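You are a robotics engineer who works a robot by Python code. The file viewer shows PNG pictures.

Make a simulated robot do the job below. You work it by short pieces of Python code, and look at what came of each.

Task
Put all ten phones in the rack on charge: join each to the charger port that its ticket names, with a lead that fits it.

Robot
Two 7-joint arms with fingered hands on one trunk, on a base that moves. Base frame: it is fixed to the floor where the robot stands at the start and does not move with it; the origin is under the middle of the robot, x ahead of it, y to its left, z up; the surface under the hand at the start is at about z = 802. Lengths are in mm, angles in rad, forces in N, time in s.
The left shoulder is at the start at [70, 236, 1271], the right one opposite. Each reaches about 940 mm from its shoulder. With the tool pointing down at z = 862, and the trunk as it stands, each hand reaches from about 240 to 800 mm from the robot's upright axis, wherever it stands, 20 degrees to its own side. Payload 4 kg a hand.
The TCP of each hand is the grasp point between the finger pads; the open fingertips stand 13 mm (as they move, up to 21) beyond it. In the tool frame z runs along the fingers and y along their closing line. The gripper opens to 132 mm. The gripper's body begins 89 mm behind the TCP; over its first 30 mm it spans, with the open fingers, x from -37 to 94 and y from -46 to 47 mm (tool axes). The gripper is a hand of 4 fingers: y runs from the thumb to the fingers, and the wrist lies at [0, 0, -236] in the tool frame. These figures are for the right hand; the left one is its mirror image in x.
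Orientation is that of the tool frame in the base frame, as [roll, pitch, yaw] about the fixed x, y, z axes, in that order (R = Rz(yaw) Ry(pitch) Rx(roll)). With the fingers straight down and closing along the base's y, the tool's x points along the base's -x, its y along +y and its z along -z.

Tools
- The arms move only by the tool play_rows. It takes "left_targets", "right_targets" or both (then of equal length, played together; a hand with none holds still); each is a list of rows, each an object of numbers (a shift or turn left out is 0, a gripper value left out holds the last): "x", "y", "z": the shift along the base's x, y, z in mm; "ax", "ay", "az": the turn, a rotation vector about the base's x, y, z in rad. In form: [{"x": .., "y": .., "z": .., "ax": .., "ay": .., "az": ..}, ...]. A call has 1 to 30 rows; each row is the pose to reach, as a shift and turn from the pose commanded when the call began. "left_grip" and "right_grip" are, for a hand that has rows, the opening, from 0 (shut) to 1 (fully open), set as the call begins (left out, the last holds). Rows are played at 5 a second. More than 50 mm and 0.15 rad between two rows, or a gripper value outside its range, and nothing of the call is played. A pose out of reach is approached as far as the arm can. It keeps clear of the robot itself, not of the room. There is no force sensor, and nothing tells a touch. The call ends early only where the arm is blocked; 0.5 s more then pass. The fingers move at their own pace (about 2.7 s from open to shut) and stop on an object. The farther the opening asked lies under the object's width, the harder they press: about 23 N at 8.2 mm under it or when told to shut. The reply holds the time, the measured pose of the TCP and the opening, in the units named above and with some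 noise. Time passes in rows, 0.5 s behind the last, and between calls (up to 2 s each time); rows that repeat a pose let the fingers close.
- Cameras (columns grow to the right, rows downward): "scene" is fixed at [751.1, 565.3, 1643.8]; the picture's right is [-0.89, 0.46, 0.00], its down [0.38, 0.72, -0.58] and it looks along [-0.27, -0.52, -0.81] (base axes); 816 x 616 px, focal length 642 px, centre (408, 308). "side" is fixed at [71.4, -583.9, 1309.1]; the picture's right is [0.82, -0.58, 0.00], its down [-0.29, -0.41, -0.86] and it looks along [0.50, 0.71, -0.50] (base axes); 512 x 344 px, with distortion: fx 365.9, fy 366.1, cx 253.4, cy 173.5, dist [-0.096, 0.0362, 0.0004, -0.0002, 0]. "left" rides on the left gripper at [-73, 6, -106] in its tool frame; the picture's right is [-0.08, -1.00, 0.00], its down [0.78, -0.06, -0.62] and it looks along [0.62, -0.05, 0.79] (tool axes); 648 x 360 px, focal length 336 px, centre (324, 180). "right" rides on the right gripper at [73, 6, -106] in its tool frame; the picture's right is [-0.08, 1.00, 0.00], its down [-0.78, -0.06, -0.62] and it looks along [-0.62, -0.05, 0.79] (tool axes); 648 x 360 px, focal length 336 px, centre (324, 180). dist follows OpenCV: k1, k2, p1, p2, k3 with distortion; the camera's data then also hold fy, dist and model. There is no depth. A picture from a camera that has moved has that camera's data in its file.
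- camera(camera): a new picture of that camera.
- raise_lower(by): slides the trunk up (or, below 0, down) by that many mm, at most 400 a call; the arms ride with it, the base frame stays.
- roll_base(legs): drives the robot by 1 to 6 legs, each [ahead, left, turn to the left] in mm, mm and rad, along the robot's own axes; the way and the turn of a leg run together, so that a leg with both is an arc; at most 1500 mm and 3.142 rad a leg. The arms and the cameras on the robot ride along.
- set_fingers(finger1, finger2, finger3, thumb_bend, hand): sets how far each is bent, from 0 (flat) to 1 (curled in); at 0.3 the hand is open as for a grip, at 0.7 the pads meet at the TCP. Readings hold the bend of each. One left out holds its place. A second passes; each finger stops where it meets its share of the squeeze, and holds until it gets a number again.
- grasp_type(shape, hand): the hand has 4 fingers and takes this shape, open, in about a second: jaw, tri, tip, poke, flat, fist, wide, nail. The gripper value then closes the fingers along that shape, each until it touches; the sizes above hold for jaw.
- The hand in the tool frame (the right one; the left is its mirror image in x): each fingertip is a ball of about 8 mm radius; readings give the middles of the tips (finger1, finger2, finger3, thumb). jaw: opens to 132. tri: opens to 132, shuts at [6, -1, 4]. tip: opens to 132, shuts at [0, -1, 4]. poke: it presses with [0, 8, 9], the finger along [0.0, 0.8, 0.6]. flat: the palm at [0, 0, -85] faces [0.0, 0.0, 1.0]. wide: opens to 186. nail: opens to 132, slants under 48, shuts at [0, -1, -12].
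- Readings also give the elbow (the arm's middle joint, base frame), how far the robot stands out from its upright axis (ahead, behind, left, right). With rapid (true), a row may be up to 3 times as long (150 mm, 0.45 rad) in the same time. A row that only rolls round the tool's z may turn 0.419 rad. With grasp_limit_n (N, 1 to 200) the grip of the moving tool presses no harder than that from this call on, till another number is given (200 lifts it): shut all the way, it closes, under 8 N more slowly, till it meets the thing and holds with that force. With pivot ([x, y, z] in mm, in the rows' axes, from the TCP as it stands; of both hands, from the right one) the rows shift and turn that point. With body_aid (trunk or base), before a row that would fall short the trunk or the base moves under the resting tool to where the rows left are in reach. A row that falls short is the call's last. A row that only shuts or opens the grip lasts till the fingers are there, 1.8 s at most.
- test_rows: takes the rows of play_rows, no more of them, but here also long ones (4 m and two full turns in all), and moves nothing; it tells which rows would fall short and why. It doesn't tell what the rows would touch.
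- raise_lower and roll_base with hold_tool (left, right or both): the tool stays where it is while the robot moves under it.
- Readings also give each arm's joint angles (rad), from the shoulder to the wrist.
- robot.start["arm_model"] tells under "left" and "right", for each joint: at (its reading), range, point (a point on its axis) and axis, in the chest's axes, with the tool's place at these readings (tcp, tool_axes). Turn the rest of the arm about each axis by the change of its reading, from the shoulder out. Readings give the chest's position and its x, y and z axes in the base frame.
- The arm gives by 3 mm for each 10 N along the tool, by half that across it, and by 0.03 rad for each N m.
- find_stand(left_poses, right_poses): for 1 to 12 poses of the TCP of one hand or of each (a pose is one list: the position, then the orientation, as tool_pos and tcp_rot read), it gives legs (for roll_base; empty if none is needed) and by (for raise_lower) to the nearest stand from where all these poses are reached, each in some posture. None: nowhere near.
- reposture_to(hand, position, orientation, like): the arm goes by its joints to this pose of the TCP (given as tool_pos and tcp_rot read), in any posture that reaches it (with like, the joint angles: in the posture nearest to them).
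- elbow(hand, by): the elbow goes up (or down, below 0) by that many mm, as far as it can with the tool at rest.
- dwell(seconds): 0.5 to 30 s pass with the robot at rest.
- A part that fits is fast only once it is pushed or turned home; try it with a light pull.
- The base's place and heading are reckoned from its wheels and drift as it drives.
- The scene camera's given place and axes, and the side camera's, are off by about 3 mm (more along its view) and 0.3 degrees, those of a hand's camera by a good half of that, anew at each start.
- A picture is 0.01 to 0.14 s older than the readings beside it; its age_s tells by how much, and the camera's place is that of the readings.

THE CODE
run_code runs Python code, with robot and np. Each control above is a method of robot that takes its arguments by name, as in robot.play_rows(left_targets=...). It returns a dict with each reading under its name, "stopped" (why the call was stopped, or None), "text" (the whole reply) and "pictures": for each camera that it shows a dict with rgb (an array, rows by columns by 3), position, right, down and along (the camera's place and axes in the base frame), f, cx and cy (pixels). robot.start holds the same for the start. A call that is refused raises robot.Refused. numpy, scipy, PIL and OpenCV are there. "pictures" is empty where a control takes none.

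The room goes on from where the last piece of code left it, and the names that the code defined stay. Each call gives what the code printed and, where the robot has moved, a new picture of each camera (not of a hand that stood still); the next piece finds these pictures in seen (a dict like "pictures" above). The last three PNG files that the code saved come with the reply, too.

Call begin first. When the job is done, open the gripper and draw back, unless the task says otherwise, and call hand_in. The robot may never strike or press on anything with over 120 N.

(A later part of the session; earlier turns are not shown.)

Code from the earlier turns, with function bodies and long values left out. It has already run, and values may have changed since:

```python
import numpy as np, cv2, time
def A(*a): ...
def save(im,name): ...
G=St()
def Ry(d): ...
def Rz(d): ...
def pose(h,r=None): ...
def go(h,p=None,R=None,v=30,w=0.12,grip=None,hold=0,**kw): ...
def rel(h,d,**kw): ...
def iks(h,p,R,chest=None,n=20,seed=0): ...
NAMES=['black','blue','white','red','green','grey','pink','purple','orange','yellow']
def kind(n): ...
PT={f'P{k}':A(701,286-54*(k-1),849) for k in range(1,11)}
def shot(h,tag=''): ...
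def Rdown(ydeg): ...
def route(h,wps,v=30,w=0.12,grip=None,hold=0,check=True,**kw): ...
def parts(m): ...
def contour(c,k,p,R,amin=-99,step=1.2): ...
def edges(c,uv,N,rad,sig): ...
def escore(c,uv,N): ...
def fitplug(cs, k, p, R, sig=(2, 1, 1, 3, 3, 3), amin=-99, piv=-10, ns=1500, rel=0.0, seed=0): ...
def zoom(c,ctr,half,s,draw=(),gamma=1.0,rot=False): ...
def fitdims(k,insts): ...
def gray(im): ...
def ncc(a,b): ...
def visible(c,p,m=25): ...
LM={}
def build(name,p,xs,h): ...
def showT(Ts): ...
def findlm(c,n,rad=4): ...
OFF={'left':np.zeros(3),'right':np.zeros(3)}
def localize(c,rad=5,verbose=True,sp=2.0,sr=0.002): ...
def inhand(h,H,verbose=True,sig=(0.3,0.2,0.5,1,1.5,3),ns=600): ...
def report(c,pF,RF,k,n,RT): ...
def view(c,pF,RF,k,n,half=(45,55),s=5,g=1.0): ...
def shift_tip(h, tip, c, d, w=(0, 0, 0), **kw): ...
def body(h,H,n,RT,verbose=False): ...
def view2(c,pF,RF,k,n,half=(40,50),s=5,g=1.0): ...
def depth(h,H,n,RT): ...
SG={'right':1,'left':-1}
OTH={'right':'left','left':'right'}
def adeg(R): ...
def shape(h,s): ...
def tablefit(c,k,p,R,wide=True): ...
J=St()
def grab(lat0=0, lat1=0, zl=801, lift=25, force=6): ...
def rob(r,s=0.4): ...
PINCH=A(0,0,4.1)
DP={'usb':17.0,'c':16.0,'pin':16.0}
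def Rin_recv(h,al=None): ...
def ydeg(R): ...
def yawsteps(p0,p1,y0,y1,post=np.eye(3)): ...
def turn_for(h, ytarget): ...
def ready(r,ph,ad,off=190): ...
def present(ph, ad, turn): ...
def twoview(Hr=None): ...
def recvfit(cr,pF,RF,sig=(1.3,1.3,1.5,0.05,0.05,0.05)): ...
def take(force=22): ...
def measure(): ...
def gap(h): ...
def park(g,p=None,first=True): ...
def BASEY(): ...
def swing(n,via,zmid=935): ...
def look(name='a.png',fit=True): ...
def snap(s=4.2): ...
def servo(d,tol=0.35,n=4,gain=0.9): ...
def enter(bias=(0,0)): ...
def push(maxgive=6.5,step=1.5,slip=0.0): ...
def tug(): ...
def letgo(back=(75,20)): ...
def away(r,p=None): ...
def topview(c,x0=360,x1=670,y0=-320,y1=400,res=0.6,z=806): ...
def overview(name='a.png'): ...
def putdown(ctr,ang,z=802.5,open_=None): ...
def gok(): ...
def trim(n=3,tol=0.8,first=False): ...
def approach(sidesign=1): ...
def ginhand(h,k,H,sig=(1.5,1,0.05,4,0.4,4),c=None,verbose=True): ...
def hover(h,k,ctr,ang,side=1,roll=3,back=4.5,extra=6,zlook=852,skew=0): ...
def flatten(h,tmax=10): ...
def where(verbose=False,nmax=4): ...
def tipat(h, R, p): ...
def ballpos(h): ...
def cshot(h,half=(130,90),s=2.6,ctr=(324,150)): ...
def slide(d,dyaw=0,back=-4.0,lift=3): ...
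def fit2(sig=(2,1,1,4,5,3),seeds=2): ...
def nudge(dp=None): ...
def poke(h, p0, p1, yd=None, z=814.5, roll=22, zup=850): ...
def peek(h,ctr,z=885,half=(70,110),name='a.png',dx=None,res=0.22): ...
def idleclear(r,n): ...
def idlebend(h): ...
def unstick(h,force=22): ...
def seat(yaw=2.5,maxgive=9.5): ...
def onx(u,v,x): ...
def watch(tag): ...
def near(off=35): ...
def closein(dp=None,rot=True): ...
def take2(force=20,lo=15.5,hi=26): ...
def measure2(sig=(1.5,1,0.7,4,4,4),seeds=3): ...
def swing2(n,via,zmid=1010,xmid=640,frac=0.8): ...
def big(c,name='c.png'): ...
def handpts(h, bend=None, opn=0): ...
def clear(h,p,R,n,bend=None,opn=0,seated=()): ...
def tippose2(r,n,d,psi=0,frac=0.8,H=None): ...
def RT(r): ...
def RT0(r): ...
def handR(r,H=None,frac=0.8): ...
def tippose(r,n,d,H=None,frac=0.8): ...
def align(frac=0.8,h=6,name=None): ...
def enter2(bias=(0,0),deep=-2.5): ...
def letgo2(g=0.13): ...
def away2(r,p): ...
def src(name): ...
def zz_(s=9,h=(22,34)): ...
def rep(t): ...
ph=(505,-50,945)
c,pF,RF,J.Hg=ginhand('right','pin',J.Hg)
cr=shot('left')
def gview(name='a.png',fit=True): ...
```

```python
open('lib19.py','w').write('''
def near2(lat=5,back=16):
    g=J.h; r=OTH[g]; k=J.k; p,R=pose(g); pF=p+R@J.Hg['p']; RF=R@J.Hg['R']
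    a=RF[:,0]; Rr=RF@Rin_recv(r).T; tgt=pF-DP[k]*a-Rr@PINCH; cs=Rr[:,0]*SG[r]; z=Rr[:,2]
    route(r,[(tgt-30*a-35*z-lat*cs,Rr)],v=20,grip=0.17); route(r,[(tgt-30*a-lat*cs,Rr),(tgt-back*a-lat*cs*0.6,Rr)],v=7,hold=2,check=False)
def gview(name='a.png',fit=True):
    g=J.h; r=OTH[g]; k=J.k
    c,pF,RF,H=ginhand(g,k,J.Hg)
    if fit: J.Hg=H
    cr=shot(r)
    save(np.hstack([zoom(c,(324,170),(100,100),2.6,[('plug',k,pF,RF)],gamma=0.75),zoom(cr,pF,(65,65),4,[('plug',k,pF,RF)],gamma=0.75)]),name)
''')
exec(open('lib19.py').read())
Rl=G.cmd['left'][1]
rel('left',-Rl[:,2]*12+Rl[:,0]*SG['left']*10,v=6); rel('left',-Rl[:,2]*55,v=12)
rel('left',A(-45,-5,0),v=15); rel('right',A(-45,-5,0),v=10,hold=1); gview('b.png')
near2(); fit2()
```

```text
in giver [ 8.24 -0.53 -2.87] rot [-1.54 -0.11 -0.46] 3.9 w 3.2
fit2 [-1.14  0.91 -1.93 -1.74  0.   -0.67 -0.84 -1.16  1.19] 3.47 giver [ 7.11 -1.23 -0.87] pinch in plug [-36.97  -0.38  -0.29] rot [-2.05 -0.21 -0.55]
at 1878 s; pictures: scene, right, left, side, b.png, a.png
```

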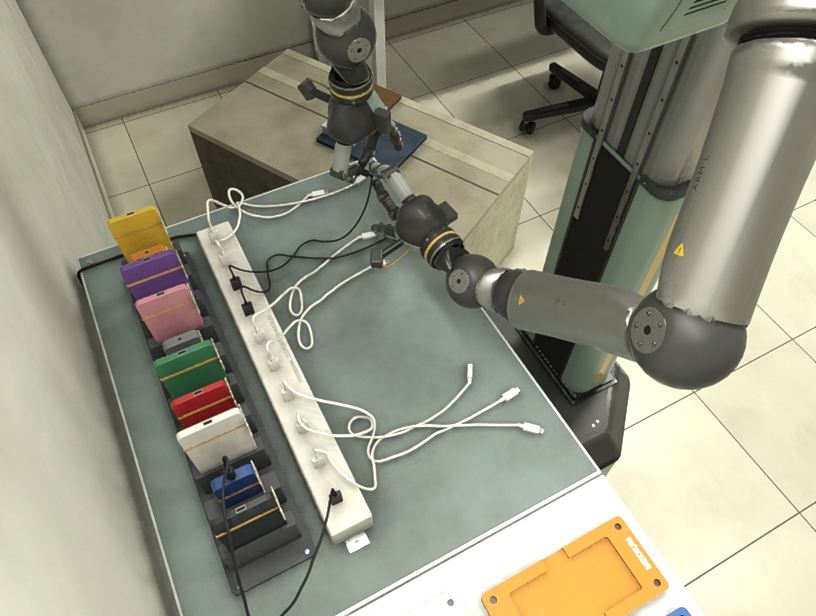

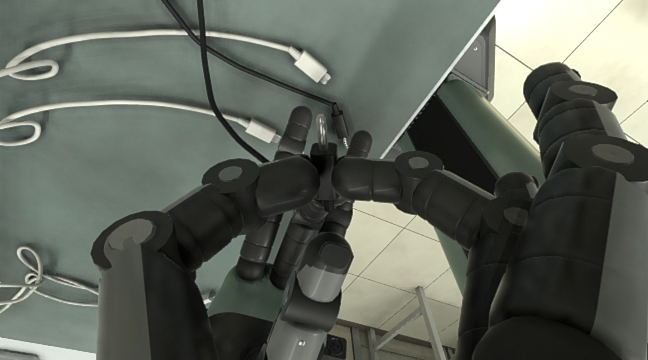

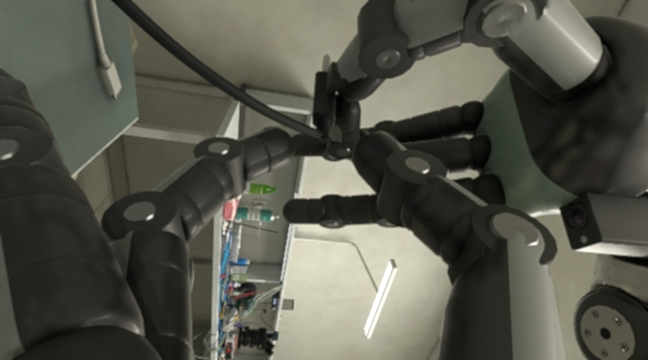

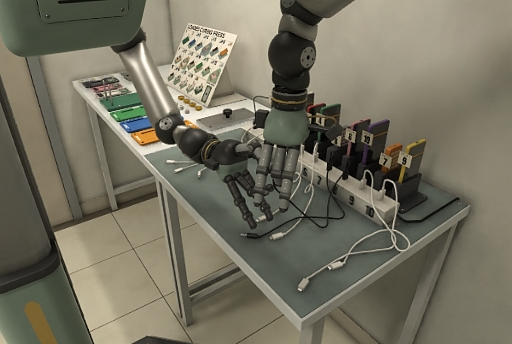

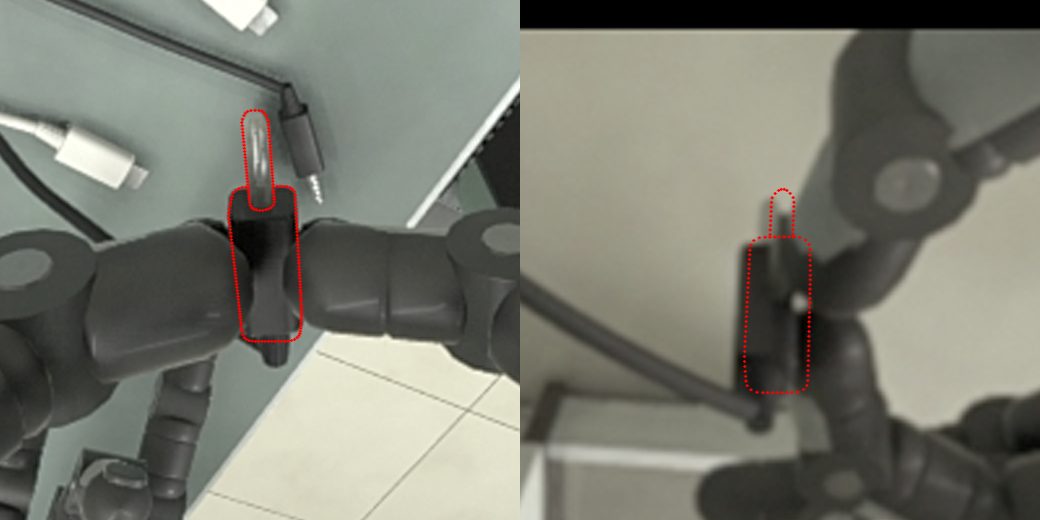

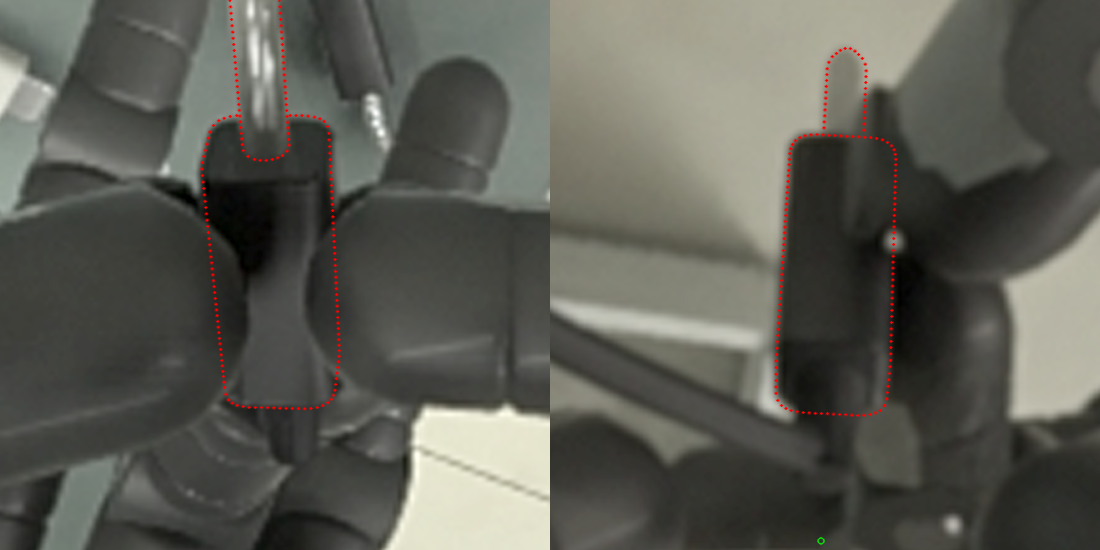

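```python
closein(17.5,rot=False); fit2(); print(G.last['right_width'])
```

```text
closein [19.47  0.38  0.29]
fit2 [ 0.29 -0.19  1.19  1.25  0.21 -0.01 -0.99 -1.8   0.64] 3.83 giver [ 7.39 -1.17 -2.06] pinch in plug [-17.99   1.35   0.  ] rot [-0.8  -0.   -0.56]
3.5
at 1880 s; pictures: scene, left, side, a.png
```

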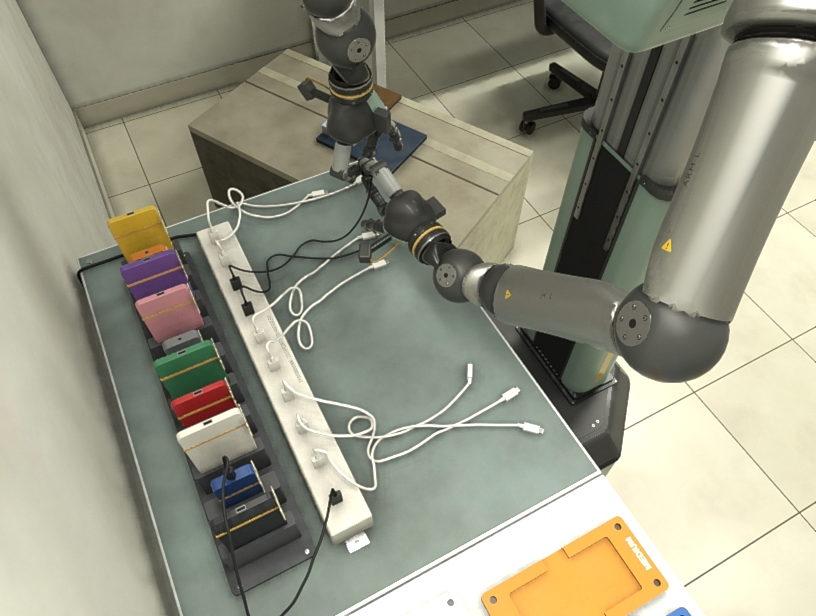

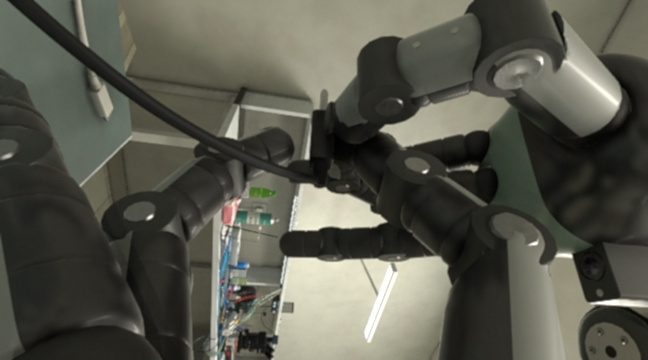

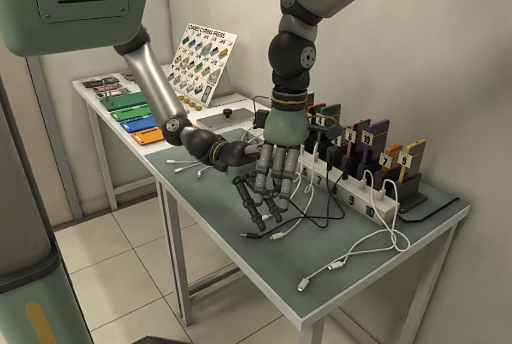

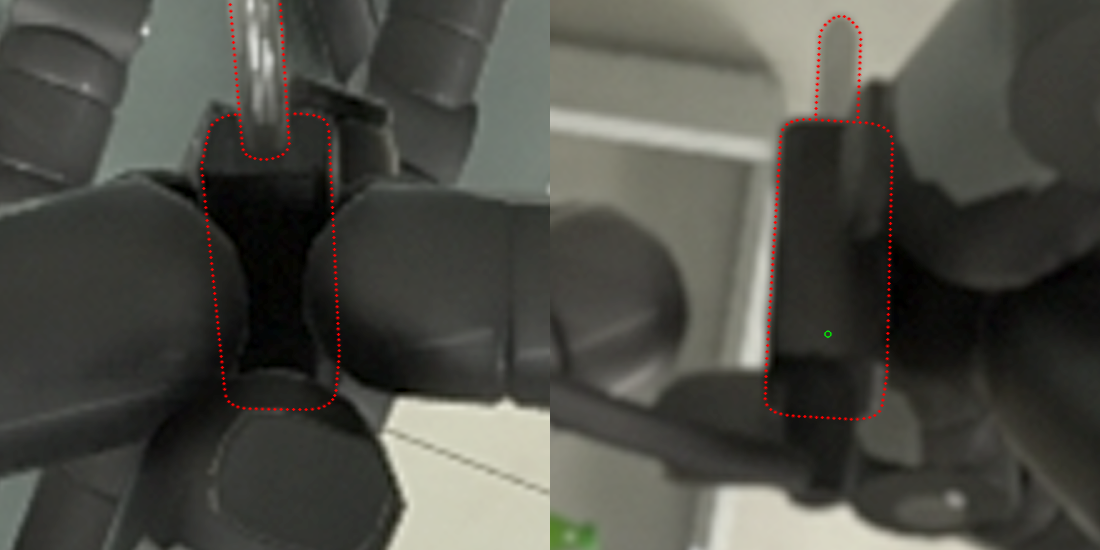

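```python
rel('left',J.RFh@A(0.3,-1.0,0),v=2,hold=1); take2()
```

```text
receiver gap 23.6 [[-22.6, 84.2, 2.1], [-0.2, 7.1, 3.9], [22.6, 78.5, 3.4], [0.0, -16.5, 1.8]]
receiver gap 22.0 [[-22.7, 79.1, 3.7], [0.7, 5.2, 4.4], [23.1, 77.4, 3.2], [0.1, -16.8, 3.1]]
idle bend [0.09, 0.71, 0.01, 0.66]
in receiver [18.65 -0.67  4.12] rot [-1.93 -0.44 -0.28] rel [ 0.72  1.5  -0.03] 3.62
at 1895 s; pictures: scene, right, left, side, c.png, b.png
```

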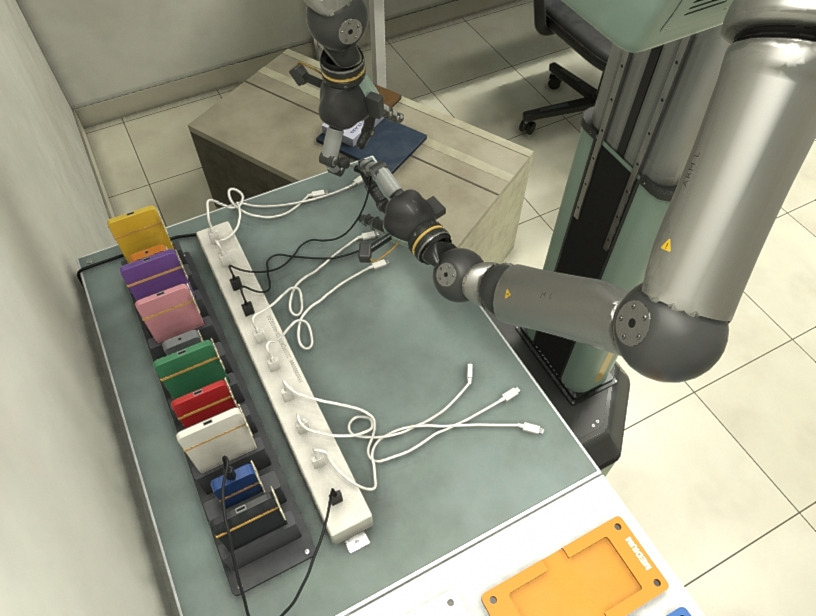

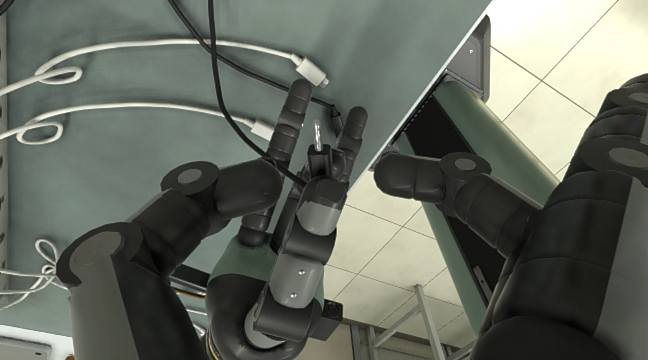

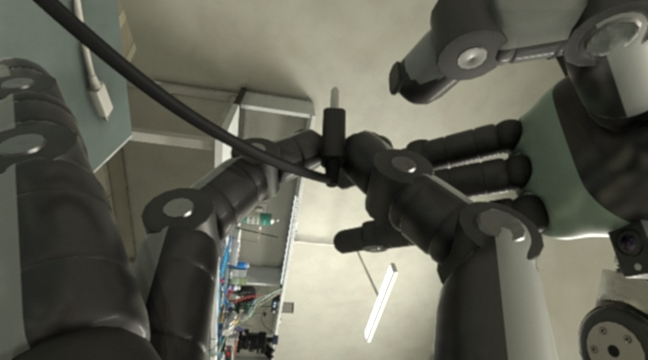

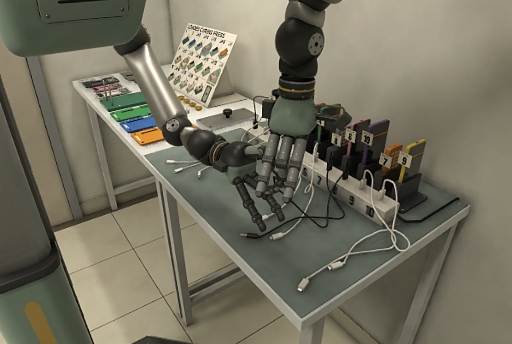

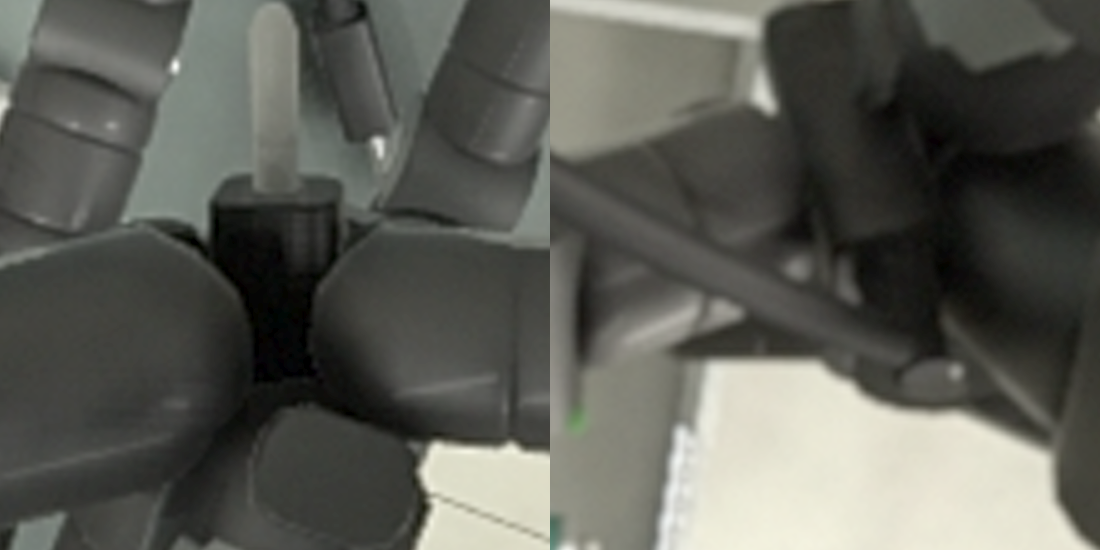

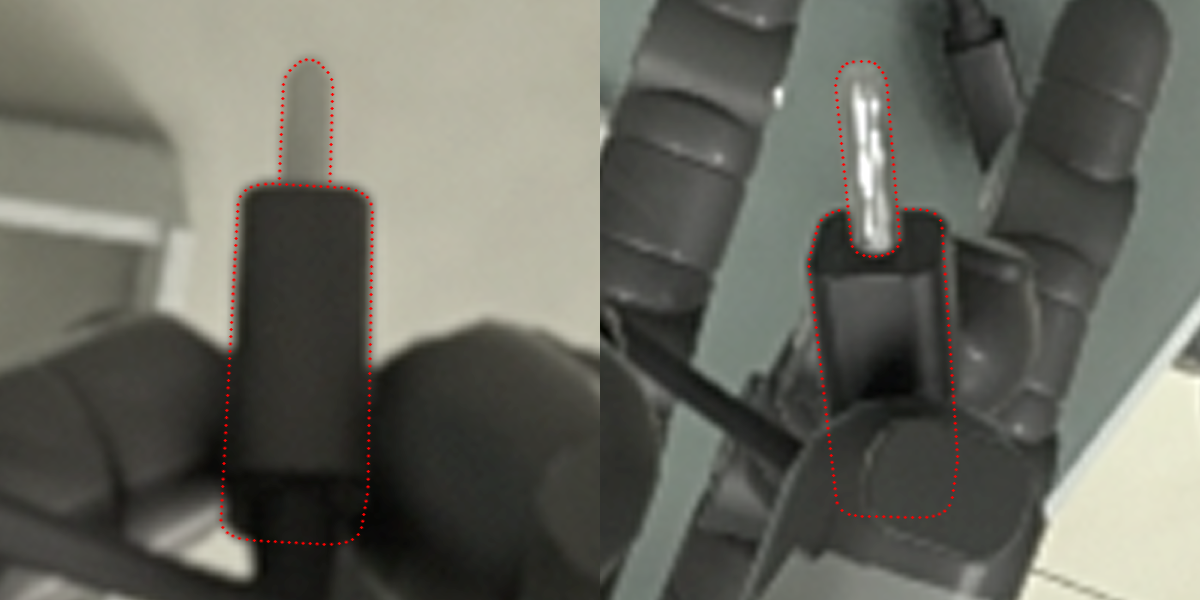

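```python
park('right',(480,-330,1020))
print(G.last['left_bend'],G.last['left_fingertips'])
r='left'; n='grey'
for psi in (0,15,25,35,45):
    J.psi=psi; p,R=tippose(r,n,(0,0,-14))
    print(psi,[ (b,clear(r,p+OFF[r],R,n,b,0)[:2]) for b in (None,0,0.17)], clear(r,p+OFF[r],R,n,0.0,5)[:2])
    print('   ',iks(r,p,R,n=6)[:1])
```

```text
[0.07, 0.71, 0.0, 0.66] [[-22.9, 97.7, -7.6], [-0.6, 5.3, 5.1], [23.5, 103.2, -13.4], [0.7, -15.4, 2.9]]
0 [(None, [(-9.5, 'purple', 'f3'), (-2.9, 'Tpurple', 'f1')]), (0, [(-9.5, 'purple', 'f1'), (-4.4, 'Tpurple', 'f1')]), (0.17, [(3.4, 'Tpink', 'f1'), (3.4, 'Tpurple', 'f1')])] [(-9.5, 'purple', 'f1'), (-4.4, 'Tpurple', 'f1')]
    [(0.34352072678586404, array([ 0.54, -0.06, -0.55,  1.26, -0.07, -1.38, -0.94]))]
15 [(None, [(-9.5, 'purple', 'f1'), (7.2, 'pink', 'f2')]), (0, [(-9.5, 'purple', 'f1'), (7.2, 'pink', 'f2')]), (0.17, [(2.1, 'purple', 'f1'), (7.2, 'pink', 'f2')])] [(-9.5, 'purple', 'f1'), (4.0, 'pink', 'f2')]
    [(0.20670478843078705, array([ 0.59, -0.19, -0.64,  1.1 ,  0.71, -1.37, -1.36]))]
25 [(None, [(-9.5, 'purple', 'f1'), (7.2, 'pink', 'f2')]), (0, [(-9.5, 'purple', 'f1'), (7.2, 'pink', 'f2')]), (0.17, [(3.6, 'purple', 'f1'), (6.2, 'pink', 'f3')])] [(-9.5, 'purple', 'f1'), (4.2, 'pink', 'f2')]
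    [(0.0804955732489347, array([ 0.66, -0.32, -0.58,  0.9 ,  1.01, -1.27, -1.48]))]
35 [(None, [(-4.8, 'purple', 'f1'), (8.1, 'pink', 'f2')]), (0, [(-9.0, 'purple', 'f1'), (8.1, 'pink', 'f2')]), (0.17, [(7.9, 'purple', 'f1'), (8.1, 'pink', 'f2')])] [(-9.0, 'purple', 'f1'), (5.4, 'pink', 'f2')]
    [(0.04999999999999999, array([ 0.73, -0.35, -0.61,  0.77,  1.02, -1.29, -1.28]))]
45 [(None, [(6.7, 'purple', 'f1'), (9.6, 'grey', 'f2')]), (0, [(3.1, 'purple', 'f1'), (9.6, 'grey', 'f2')]), (0.17, [(9.3, 'pink', 'f1'), (9.6, 'grey', 'f2')])] [(3.1, 'purple', 'f1'), (7.6, 'pink', 'f2')]
    []
at 1900 s; pictures: scene, right, left, side
```

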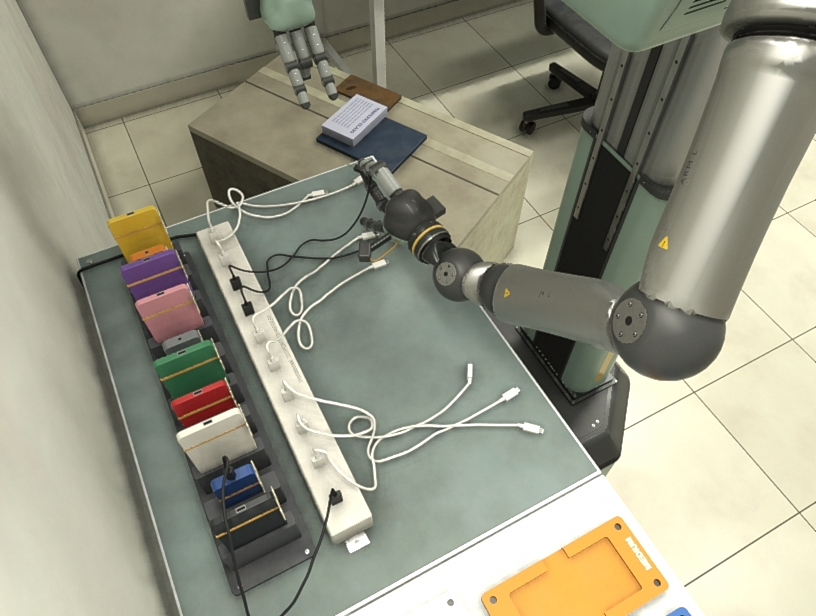

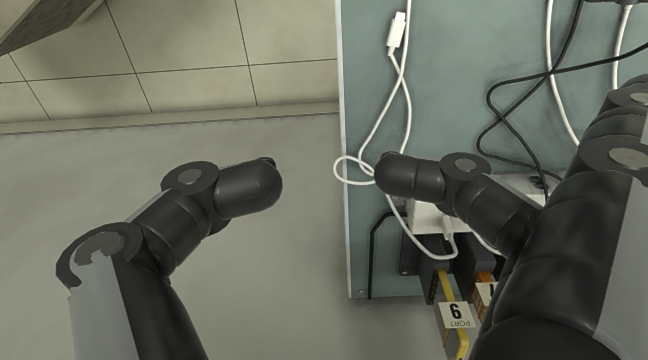

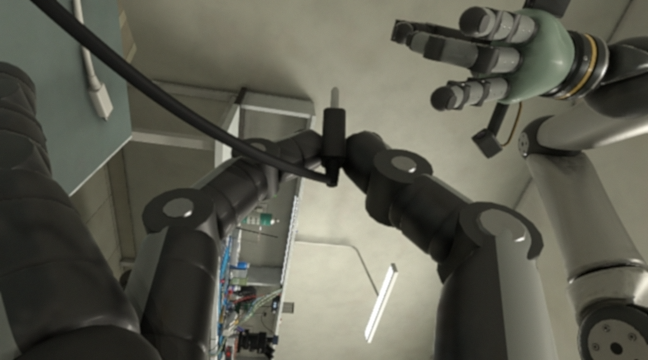

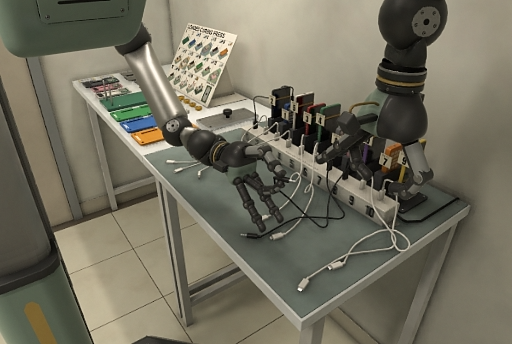

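```python
def sight(h,p,R,X):
    cp=p+R@A(73*SG[h],6,-106); out=[]
    Q=X+(cp-X)*np.linspace(0.08,1,80)[:,None]
    for m in NAMES:
        q=PT[m]; w,t=(25,7.5) if kind(m)=='round' else (38,5); L=LM['T'+m]['p']
        for nm,lo,hi in ((m,A(q[0]-w,q[1]-t,800),A(q[0]+w,q[1]+t,q[2])),('T'+m,L-A(1,18,18),L+A(1,18,18))):
            out.append((round(float(np.linalg.norm(np.maximum(0,np.maximum(lo-Q,Q-hi)),axis=1).min()),1),nm))
    return [o for o in sorted(out) if o[1]!=J.n][0]
J.n='grey'
print({m:LM['T'+m]['p'].round(0).tolist() for m in NAMES})
for psi in (-90,-75,-60,-45,-30,-15,-8,0,8,15,25,35):
    J.psi=psi; p,R=tippose(r,n,(0,0,-14)); p2,R2=tippose(r,n,(0,0,5))
    best=max([(clear(r,p+OFF[r],R,n,b,0)[0],b) for b in np.arange(0,0.4,0.02)])
    ik_=iks(r,p,R,n=6)
    print(psi,'flat',clear(r,p+OFF[r],R,n,0.02,0)[0],'best',best,'sight',sight(r,p2+OFF[r],R2,PT[n]),'ik',round(ik_[0][0],2) if ik_ else None)
```

```text
{'black': [760.0, 289.0, 923.0], 'blue': [772.0, 235.0, 889.0], 'white': [759.0, 181.0, 935.0], 'red': [762.0, 127.0, 917.0], 'green': [760.0, 72.0, 931.0], 'grey': [772.0, 18.0, 884.0], 'pink': [761.0, -36.0, 923.0], 'purple': [758.0, -90.0, 937.0], 'orange': [770.0, -144.0, 893.0], 'yellow': [761.0, -198.0, 925.0]}
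-90 flat (9.4, 'grey', 'f2') best ((9.4, 'grey', 'f2'), np.float64(0.38)) sight (2.1, 'green') ik 0.44
-75 flat (8.7, 'green', 'thumb') best ((8.7, 'green', 'thumb'), np.float64(0.38)) sight (3.9, 'green') ik 0.45
-60 flat (3.9, 'green', 'thumb') best ((3.9, 'green', 'thumb'), np.float64(0.3)) sight (8.3, 'green') ik 0.44
-45 flat (1.9, 'green', 'thumb') best ((1.9, 'green', 'thumb'), np.float64(0.2)) sight (15.0, 'Tgreen') ik 0.4
-30 flat (-4.3, 'purple', 'f3') best ((1.5, 'green', 'thumb'), np.float64(0.3)) sight (21.1, 'Tgreen') ik 0.42
-15 flat (-9.5, 'purple', 'f3') best ((1.1, 'Tpurple', 'f1'), np.float64(0.16)) sight (30.3, 'Tgreen') ik 0.39
-8 flat (-9.5, 'purple', 'f3') best ((-3.4, 'Tpink', 'f1'), np.float64(0.18)) sight (30.7, 'Tgrey') ik 0.35
0 flat (-9.5, 'purple', 'f1') best ((2.7, 'Tpurple', 'f1'), np.float64(0.16)) sight (30.7, 'Tgrey') ik 0.34
8 flat (-9.5, 'purple', 'f1') best ((7.0, 'pink', 'f1'), np.float64(0.22)) sight (30.6, 'Tpink') ik 0.28
15 flat (-9.5, 'purple', 'f1') best ((5.5, 'purple', 'f1'), np.float64(0.2)) sight (27.1, 'Tpink') ik 0.21
25 flat (-9.5, 'purple', 'f1') best ((4.8, 'purple', 'f1'), np.float64(0.18)) sight (22.7, 'Tpink') ik 0.08
35 flat (-8.6, 'purple', 'f1') best ((8.1, 'pink', 'f2'), np.float64(0.24)) sight (20.0, 'Tpink') ik 0.05
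at 1900 s; pictures: none, as the robot has not moved
```

```python
open('lib19.py','a').write('''
def swing3(n,via,zmid=1010,xmid=640,frac=0.8):
    r=OTH[J.h]; J.r=r; J.n=n; p0,R0=G.cmd[r]; phi=np.degrees(np.arctan2(R0[1,2],R0[0,2])); y0=phi+180
    d=((90*SG[r]-y0)*-SG[r])%360*-SG[r]+J.psi
    pe,Re=tippose(r,n,via[0],frac=frac); p1=p0+A(max(25,530-p0[0]),0,5); p2=A(xmid,p0[1]+0.8*(pe[1]-p0[1]),zmid)
    route(r,[(p1,Rdown(y0))],v=16,w=0.1)
    wps=yawsteps(p1,p2,y0,y0+d); wps[-1]=(wps[-1][0],Rz(J.psi)@Ry(-12)@Rdown(90*SG[r]))
    route(r,wps,v=16,w=0.1); route(r,[(A(pe[0]-60,pe[1],max(pe[2],zmid+10)),Re),(pe,Re)],v=14,w=0.08)
    for v in via[1:]: go(r,*tippose(r,n,v,frac=frac),v=7)
    go(r,hold=1)
''')
exec(open('lib19.py').read())
J.psi=-72
swing3('grey',[(-6,0,75)])
look(); big(J.c)
```

```text
loc None d [0.5 3.4 0. ] [-0. -0.  0.]
fit [ 0.01  0.   -0.04 -0.25 -1.57 -0.63] 3.61
tip-socket [-5.29  3.44 72.04] tilt [-0.21 -1.56  2.05]
at 1912 s; pictures: scene, left, side, a.png, c.png
```

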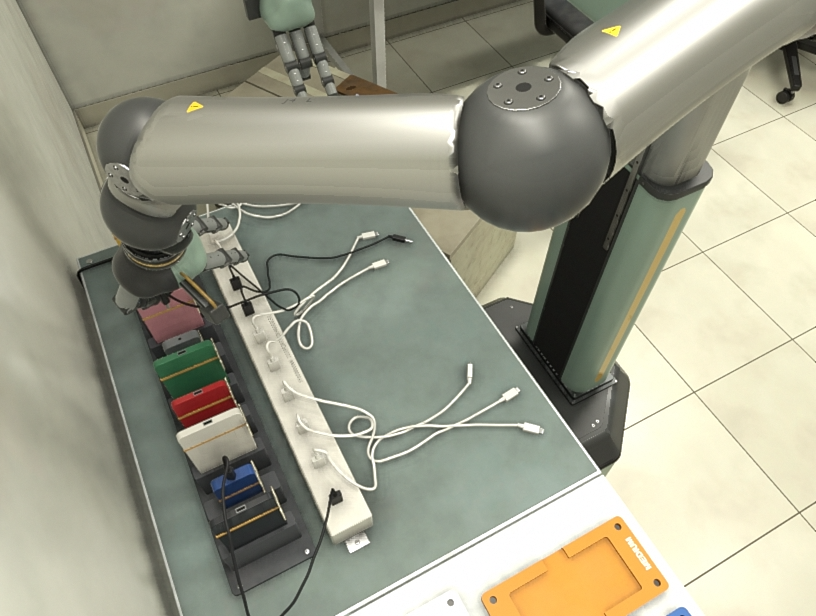

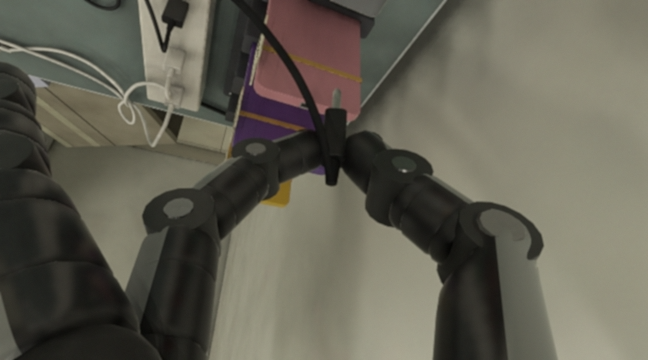

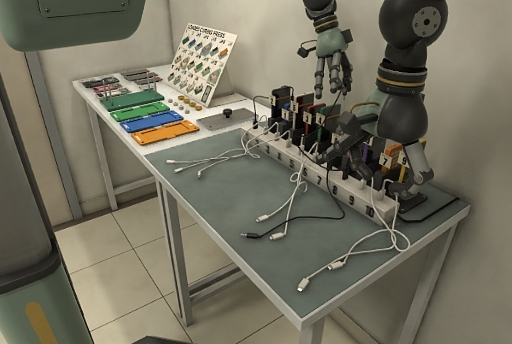

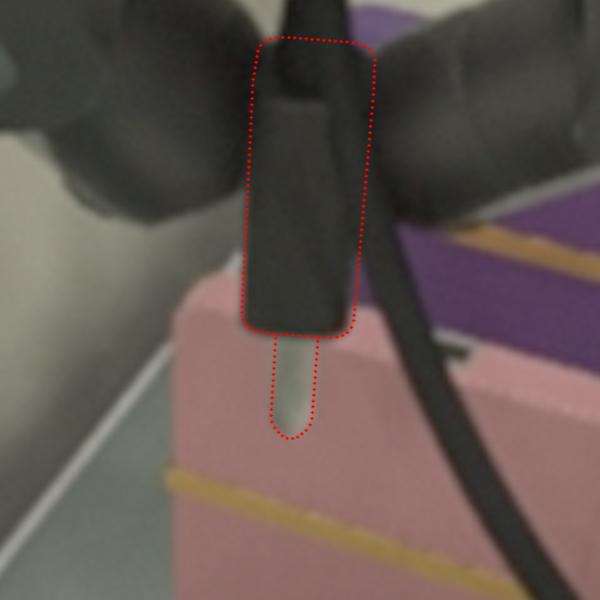

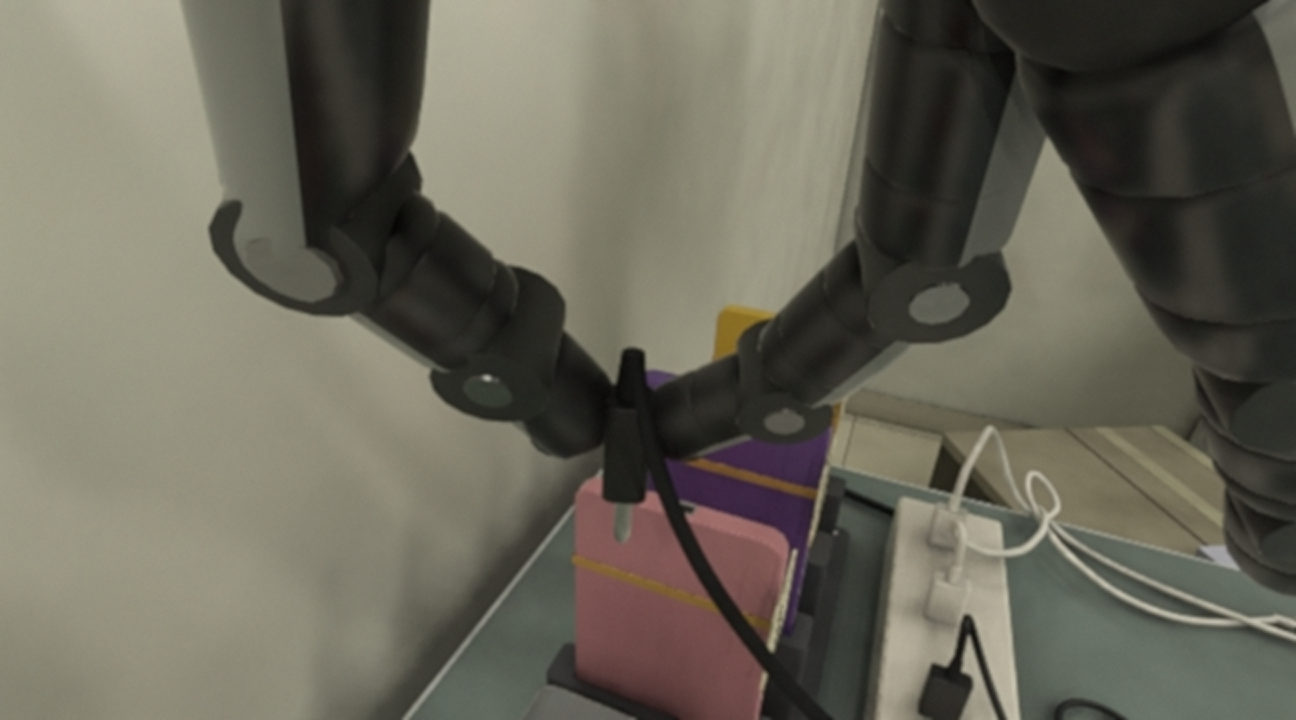

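```python
go(r,*tippose(r,n,(-2,-1,40)),v=6,hold=1)
go(r,*tippose(r,n,(0,-1,22)),v=4,hold=2)
look(); big(J.c); print(pose(r)[0]-G.cmd[r][0])
```

```text
loc grey:0.1 green:0.1 d [ 1.27  2.44 -0.49] [-0.11 -0.06  0.07]
fit [ 0.01  0.   -0.02 -0.08 -1.57 -0.5 ] 3.64
tip-socket [ 0.61  2.5  19.05] tilt [-0.19 -1.58  1.96]
[-0.97  4.6  -2.45]
at 1915 s; pictures: scene, left, side, a.png, c.png
```

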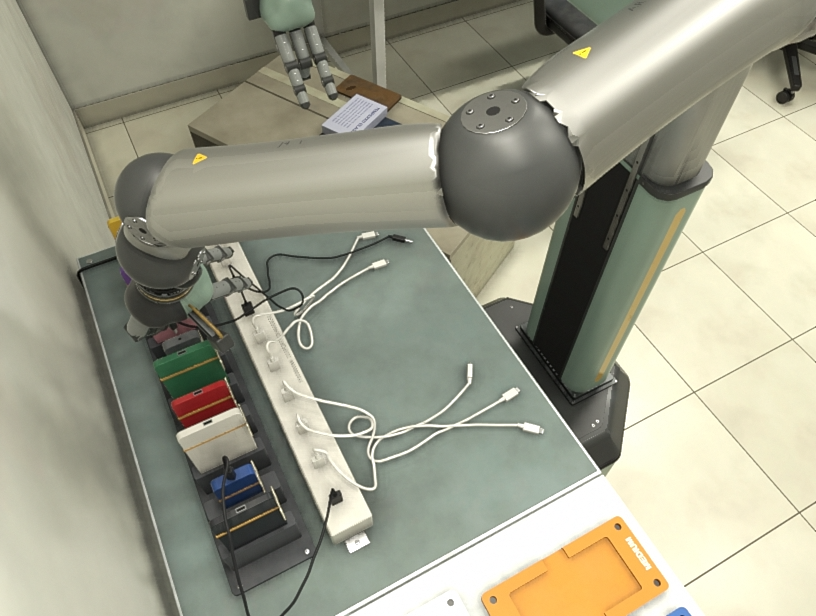

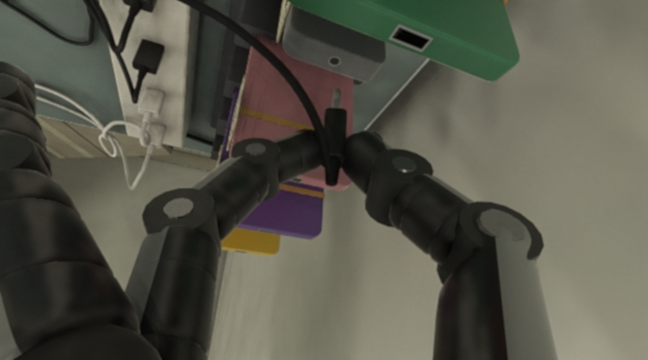

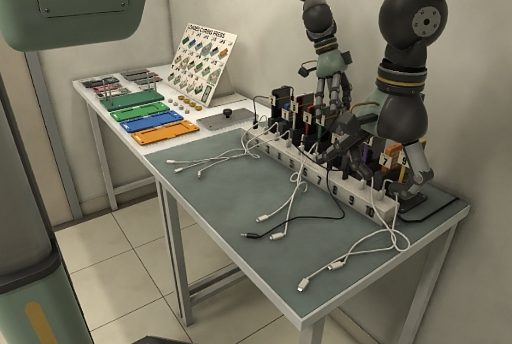

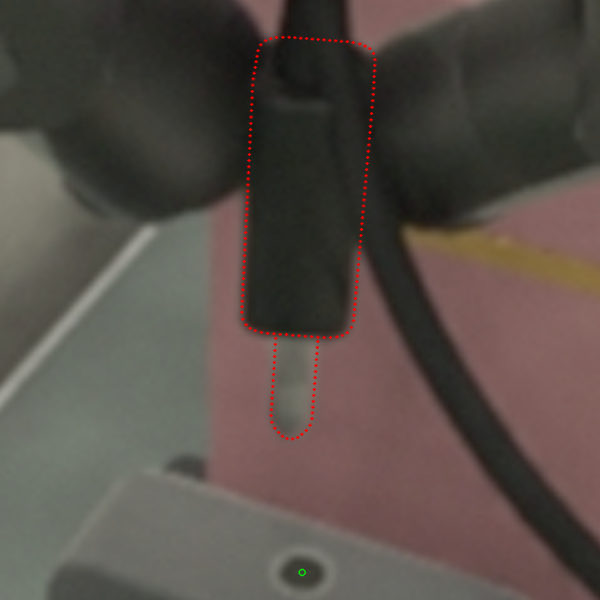

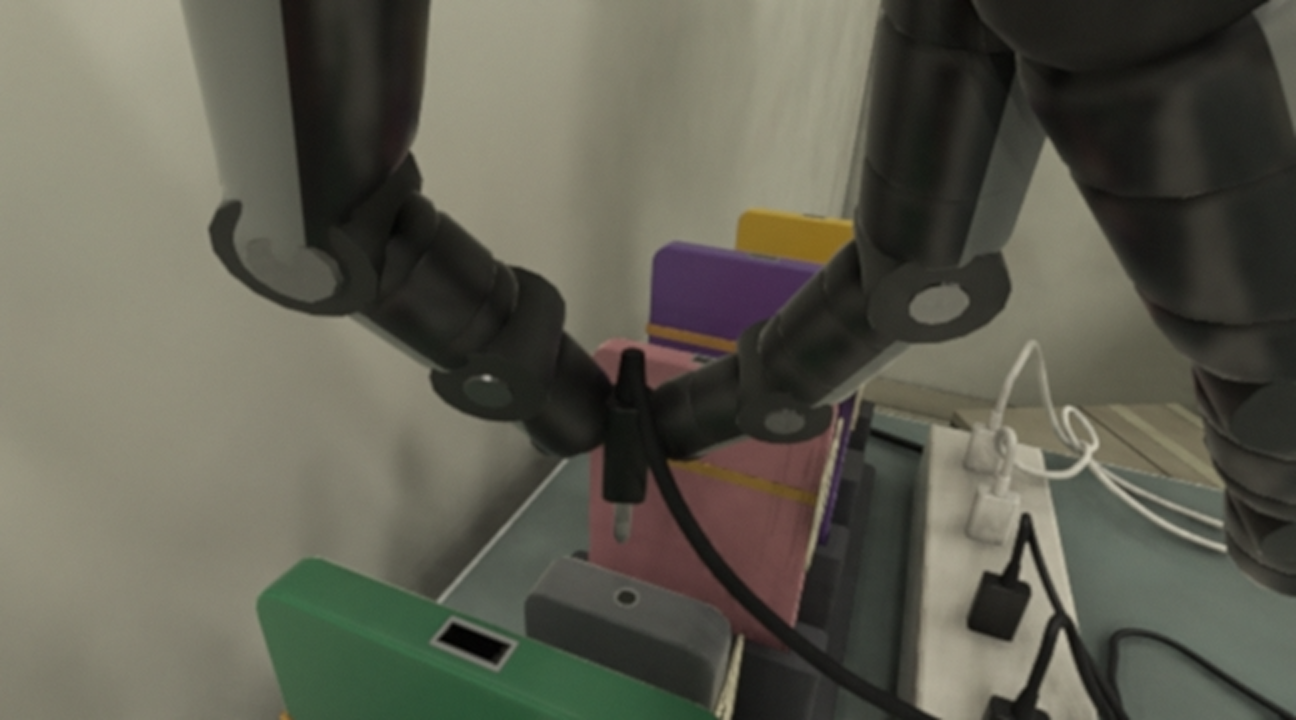

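```python
J.H=J.Hn; where(); servo(A(0,0,10),n=2,tol=0.6); look(None)
align(frac=0.85,name='c.png'); enter2()
```

```text
at [ 0.67  0.26 10.25] lag [ 0.72  7.01 -2.62] n 2
loc grey:0.1 green:0.1 d [1.14 2.91 0.52] [-0.12 -0.04  0.05]
fit [ 0.    0.    0.11 -0.04  0.25  0.03] 3.77
tip-socket [ 0.63  0.27 10.26] tilt [-0.26 -1.32  1.97]
loc grey:0.1 green:0.1 d [ 0.23  2.49 -1.44] [-0.06 -0.03  0.04]
fit [ 0.01  0.   -0.06 -0.11 -0.31 -0.19] 3.83
tip-socket [-0.05  0.02  6.11] tilt [ 0.18 -0.86  2.19]
at [ 0.09 -0.18  2.92] lag [ 1.02  7.06 -2.92] n 2
at [-0.7  -0.07  0.29] lag [ 0.23  6.74 -2.66] n 1
in  [-0.16  0.15 -1.31] give [-0.66 -0.14  0.07] n 1
in  [ 0.61  0.62 -2.01] give [0.01 0.42 0.76] n 1
at 1924 s; pictures: scene, left, side, c.png, a.png
```

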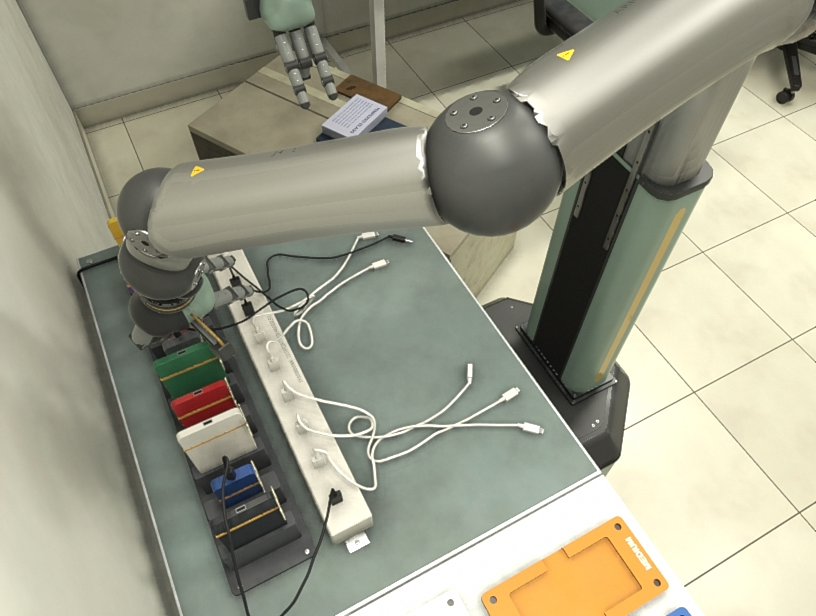

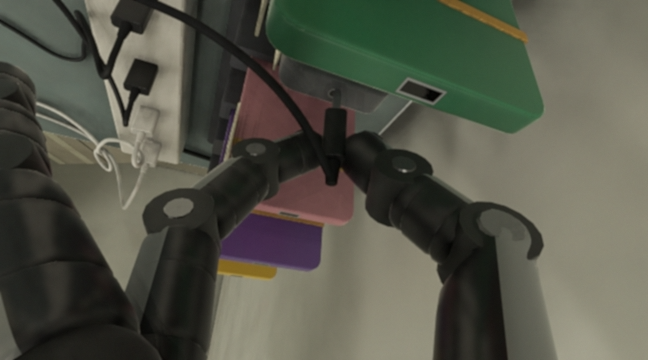

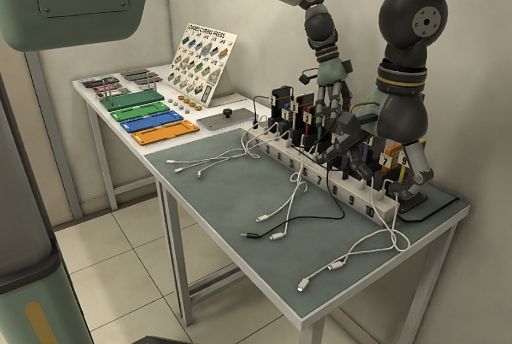

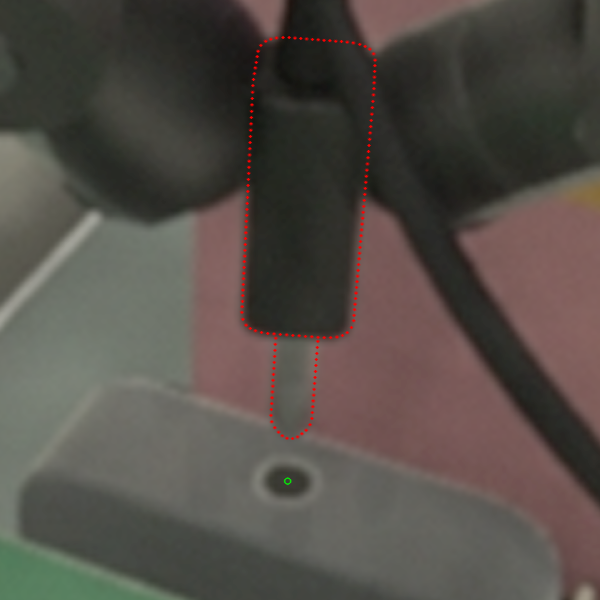

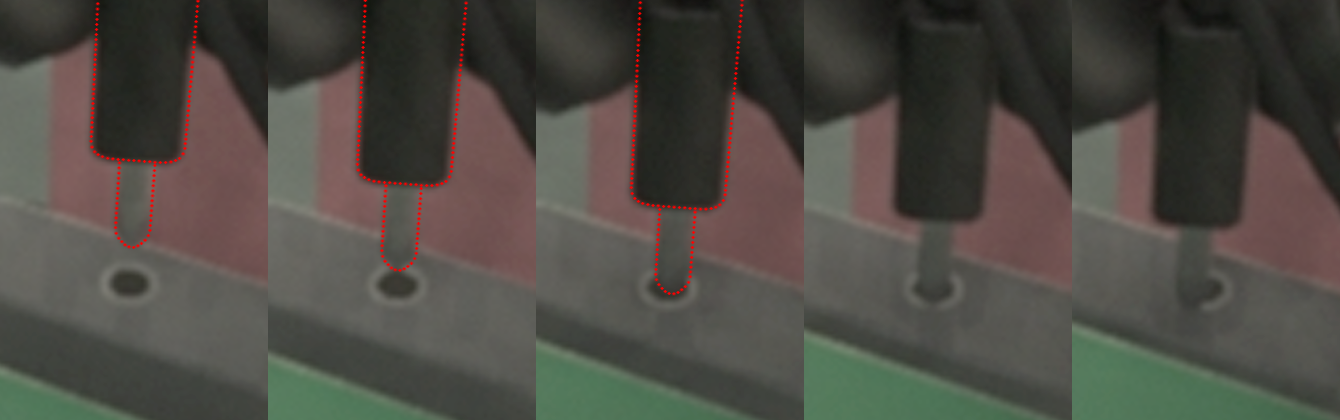

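```python
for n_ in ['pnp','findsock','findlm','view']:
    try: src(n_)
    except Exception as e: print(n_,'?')
def avgshot(h,n=5):
    cs=[shot(h) for i in range(n)]; c=dict(cs[0]); c.pop('_im',None); c['rgb']=np.clip(np.mean([x['rgb'].astype(float) for x in cs],0),0,255).astype(np.uint8); return c
ca=avgshot('left',6)
im=zoom(ca,(336,98),(30,30),16,rot=True).astype(float); im=np.clip((im-np.percentile(im,1))/(np.percentile(im,99.5)-np.percentile(im,1)),0,1)**0.9*255
save(im.astype(np.uint8),'a.png')
```

```text
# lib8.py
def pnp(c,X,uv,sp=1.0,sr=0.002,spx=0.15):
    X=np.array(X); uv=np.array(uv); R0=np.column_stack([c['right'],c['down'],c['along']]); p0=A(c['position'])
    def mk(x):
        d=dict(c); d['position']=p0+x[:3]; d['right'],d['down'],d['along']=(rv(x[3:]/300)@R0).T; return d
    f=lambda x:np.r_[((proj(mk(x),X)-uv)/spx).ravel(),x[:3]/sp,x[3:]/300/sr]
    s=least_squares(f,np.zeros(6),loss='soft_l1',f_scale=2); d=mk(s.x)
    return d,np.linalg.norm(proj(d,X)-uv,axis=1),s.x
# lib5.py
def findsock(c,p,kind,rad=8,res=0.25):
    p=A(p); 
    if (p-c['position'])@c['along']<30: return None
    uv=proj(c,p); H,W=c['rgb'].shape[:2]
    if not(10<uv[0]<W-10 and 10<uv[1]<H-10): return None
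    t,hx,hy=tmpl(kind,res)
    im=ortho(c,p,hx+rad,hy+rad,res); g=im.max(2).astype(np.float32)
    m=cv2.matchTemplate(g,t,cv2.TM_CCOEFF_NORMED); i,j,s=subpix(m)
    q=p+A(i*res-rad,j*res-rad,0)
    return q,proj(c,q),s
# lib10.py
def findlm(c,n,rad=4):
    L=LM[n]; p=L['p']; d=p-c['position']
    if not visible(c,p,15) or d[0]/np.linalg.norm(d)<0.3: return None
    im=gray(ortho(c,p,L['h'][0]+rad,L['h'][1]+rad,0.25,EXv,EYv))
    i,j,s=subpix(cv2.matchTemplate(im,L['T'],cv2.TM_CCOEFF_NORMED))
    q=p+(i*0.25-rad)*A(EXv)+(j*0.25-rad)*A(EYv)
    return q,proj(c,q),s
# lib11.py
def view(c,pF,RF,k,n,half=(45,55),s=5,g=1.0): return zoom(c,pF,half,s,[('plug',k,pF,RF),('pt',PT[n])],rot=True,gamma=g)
at 1924 s; pictures: a.png
```

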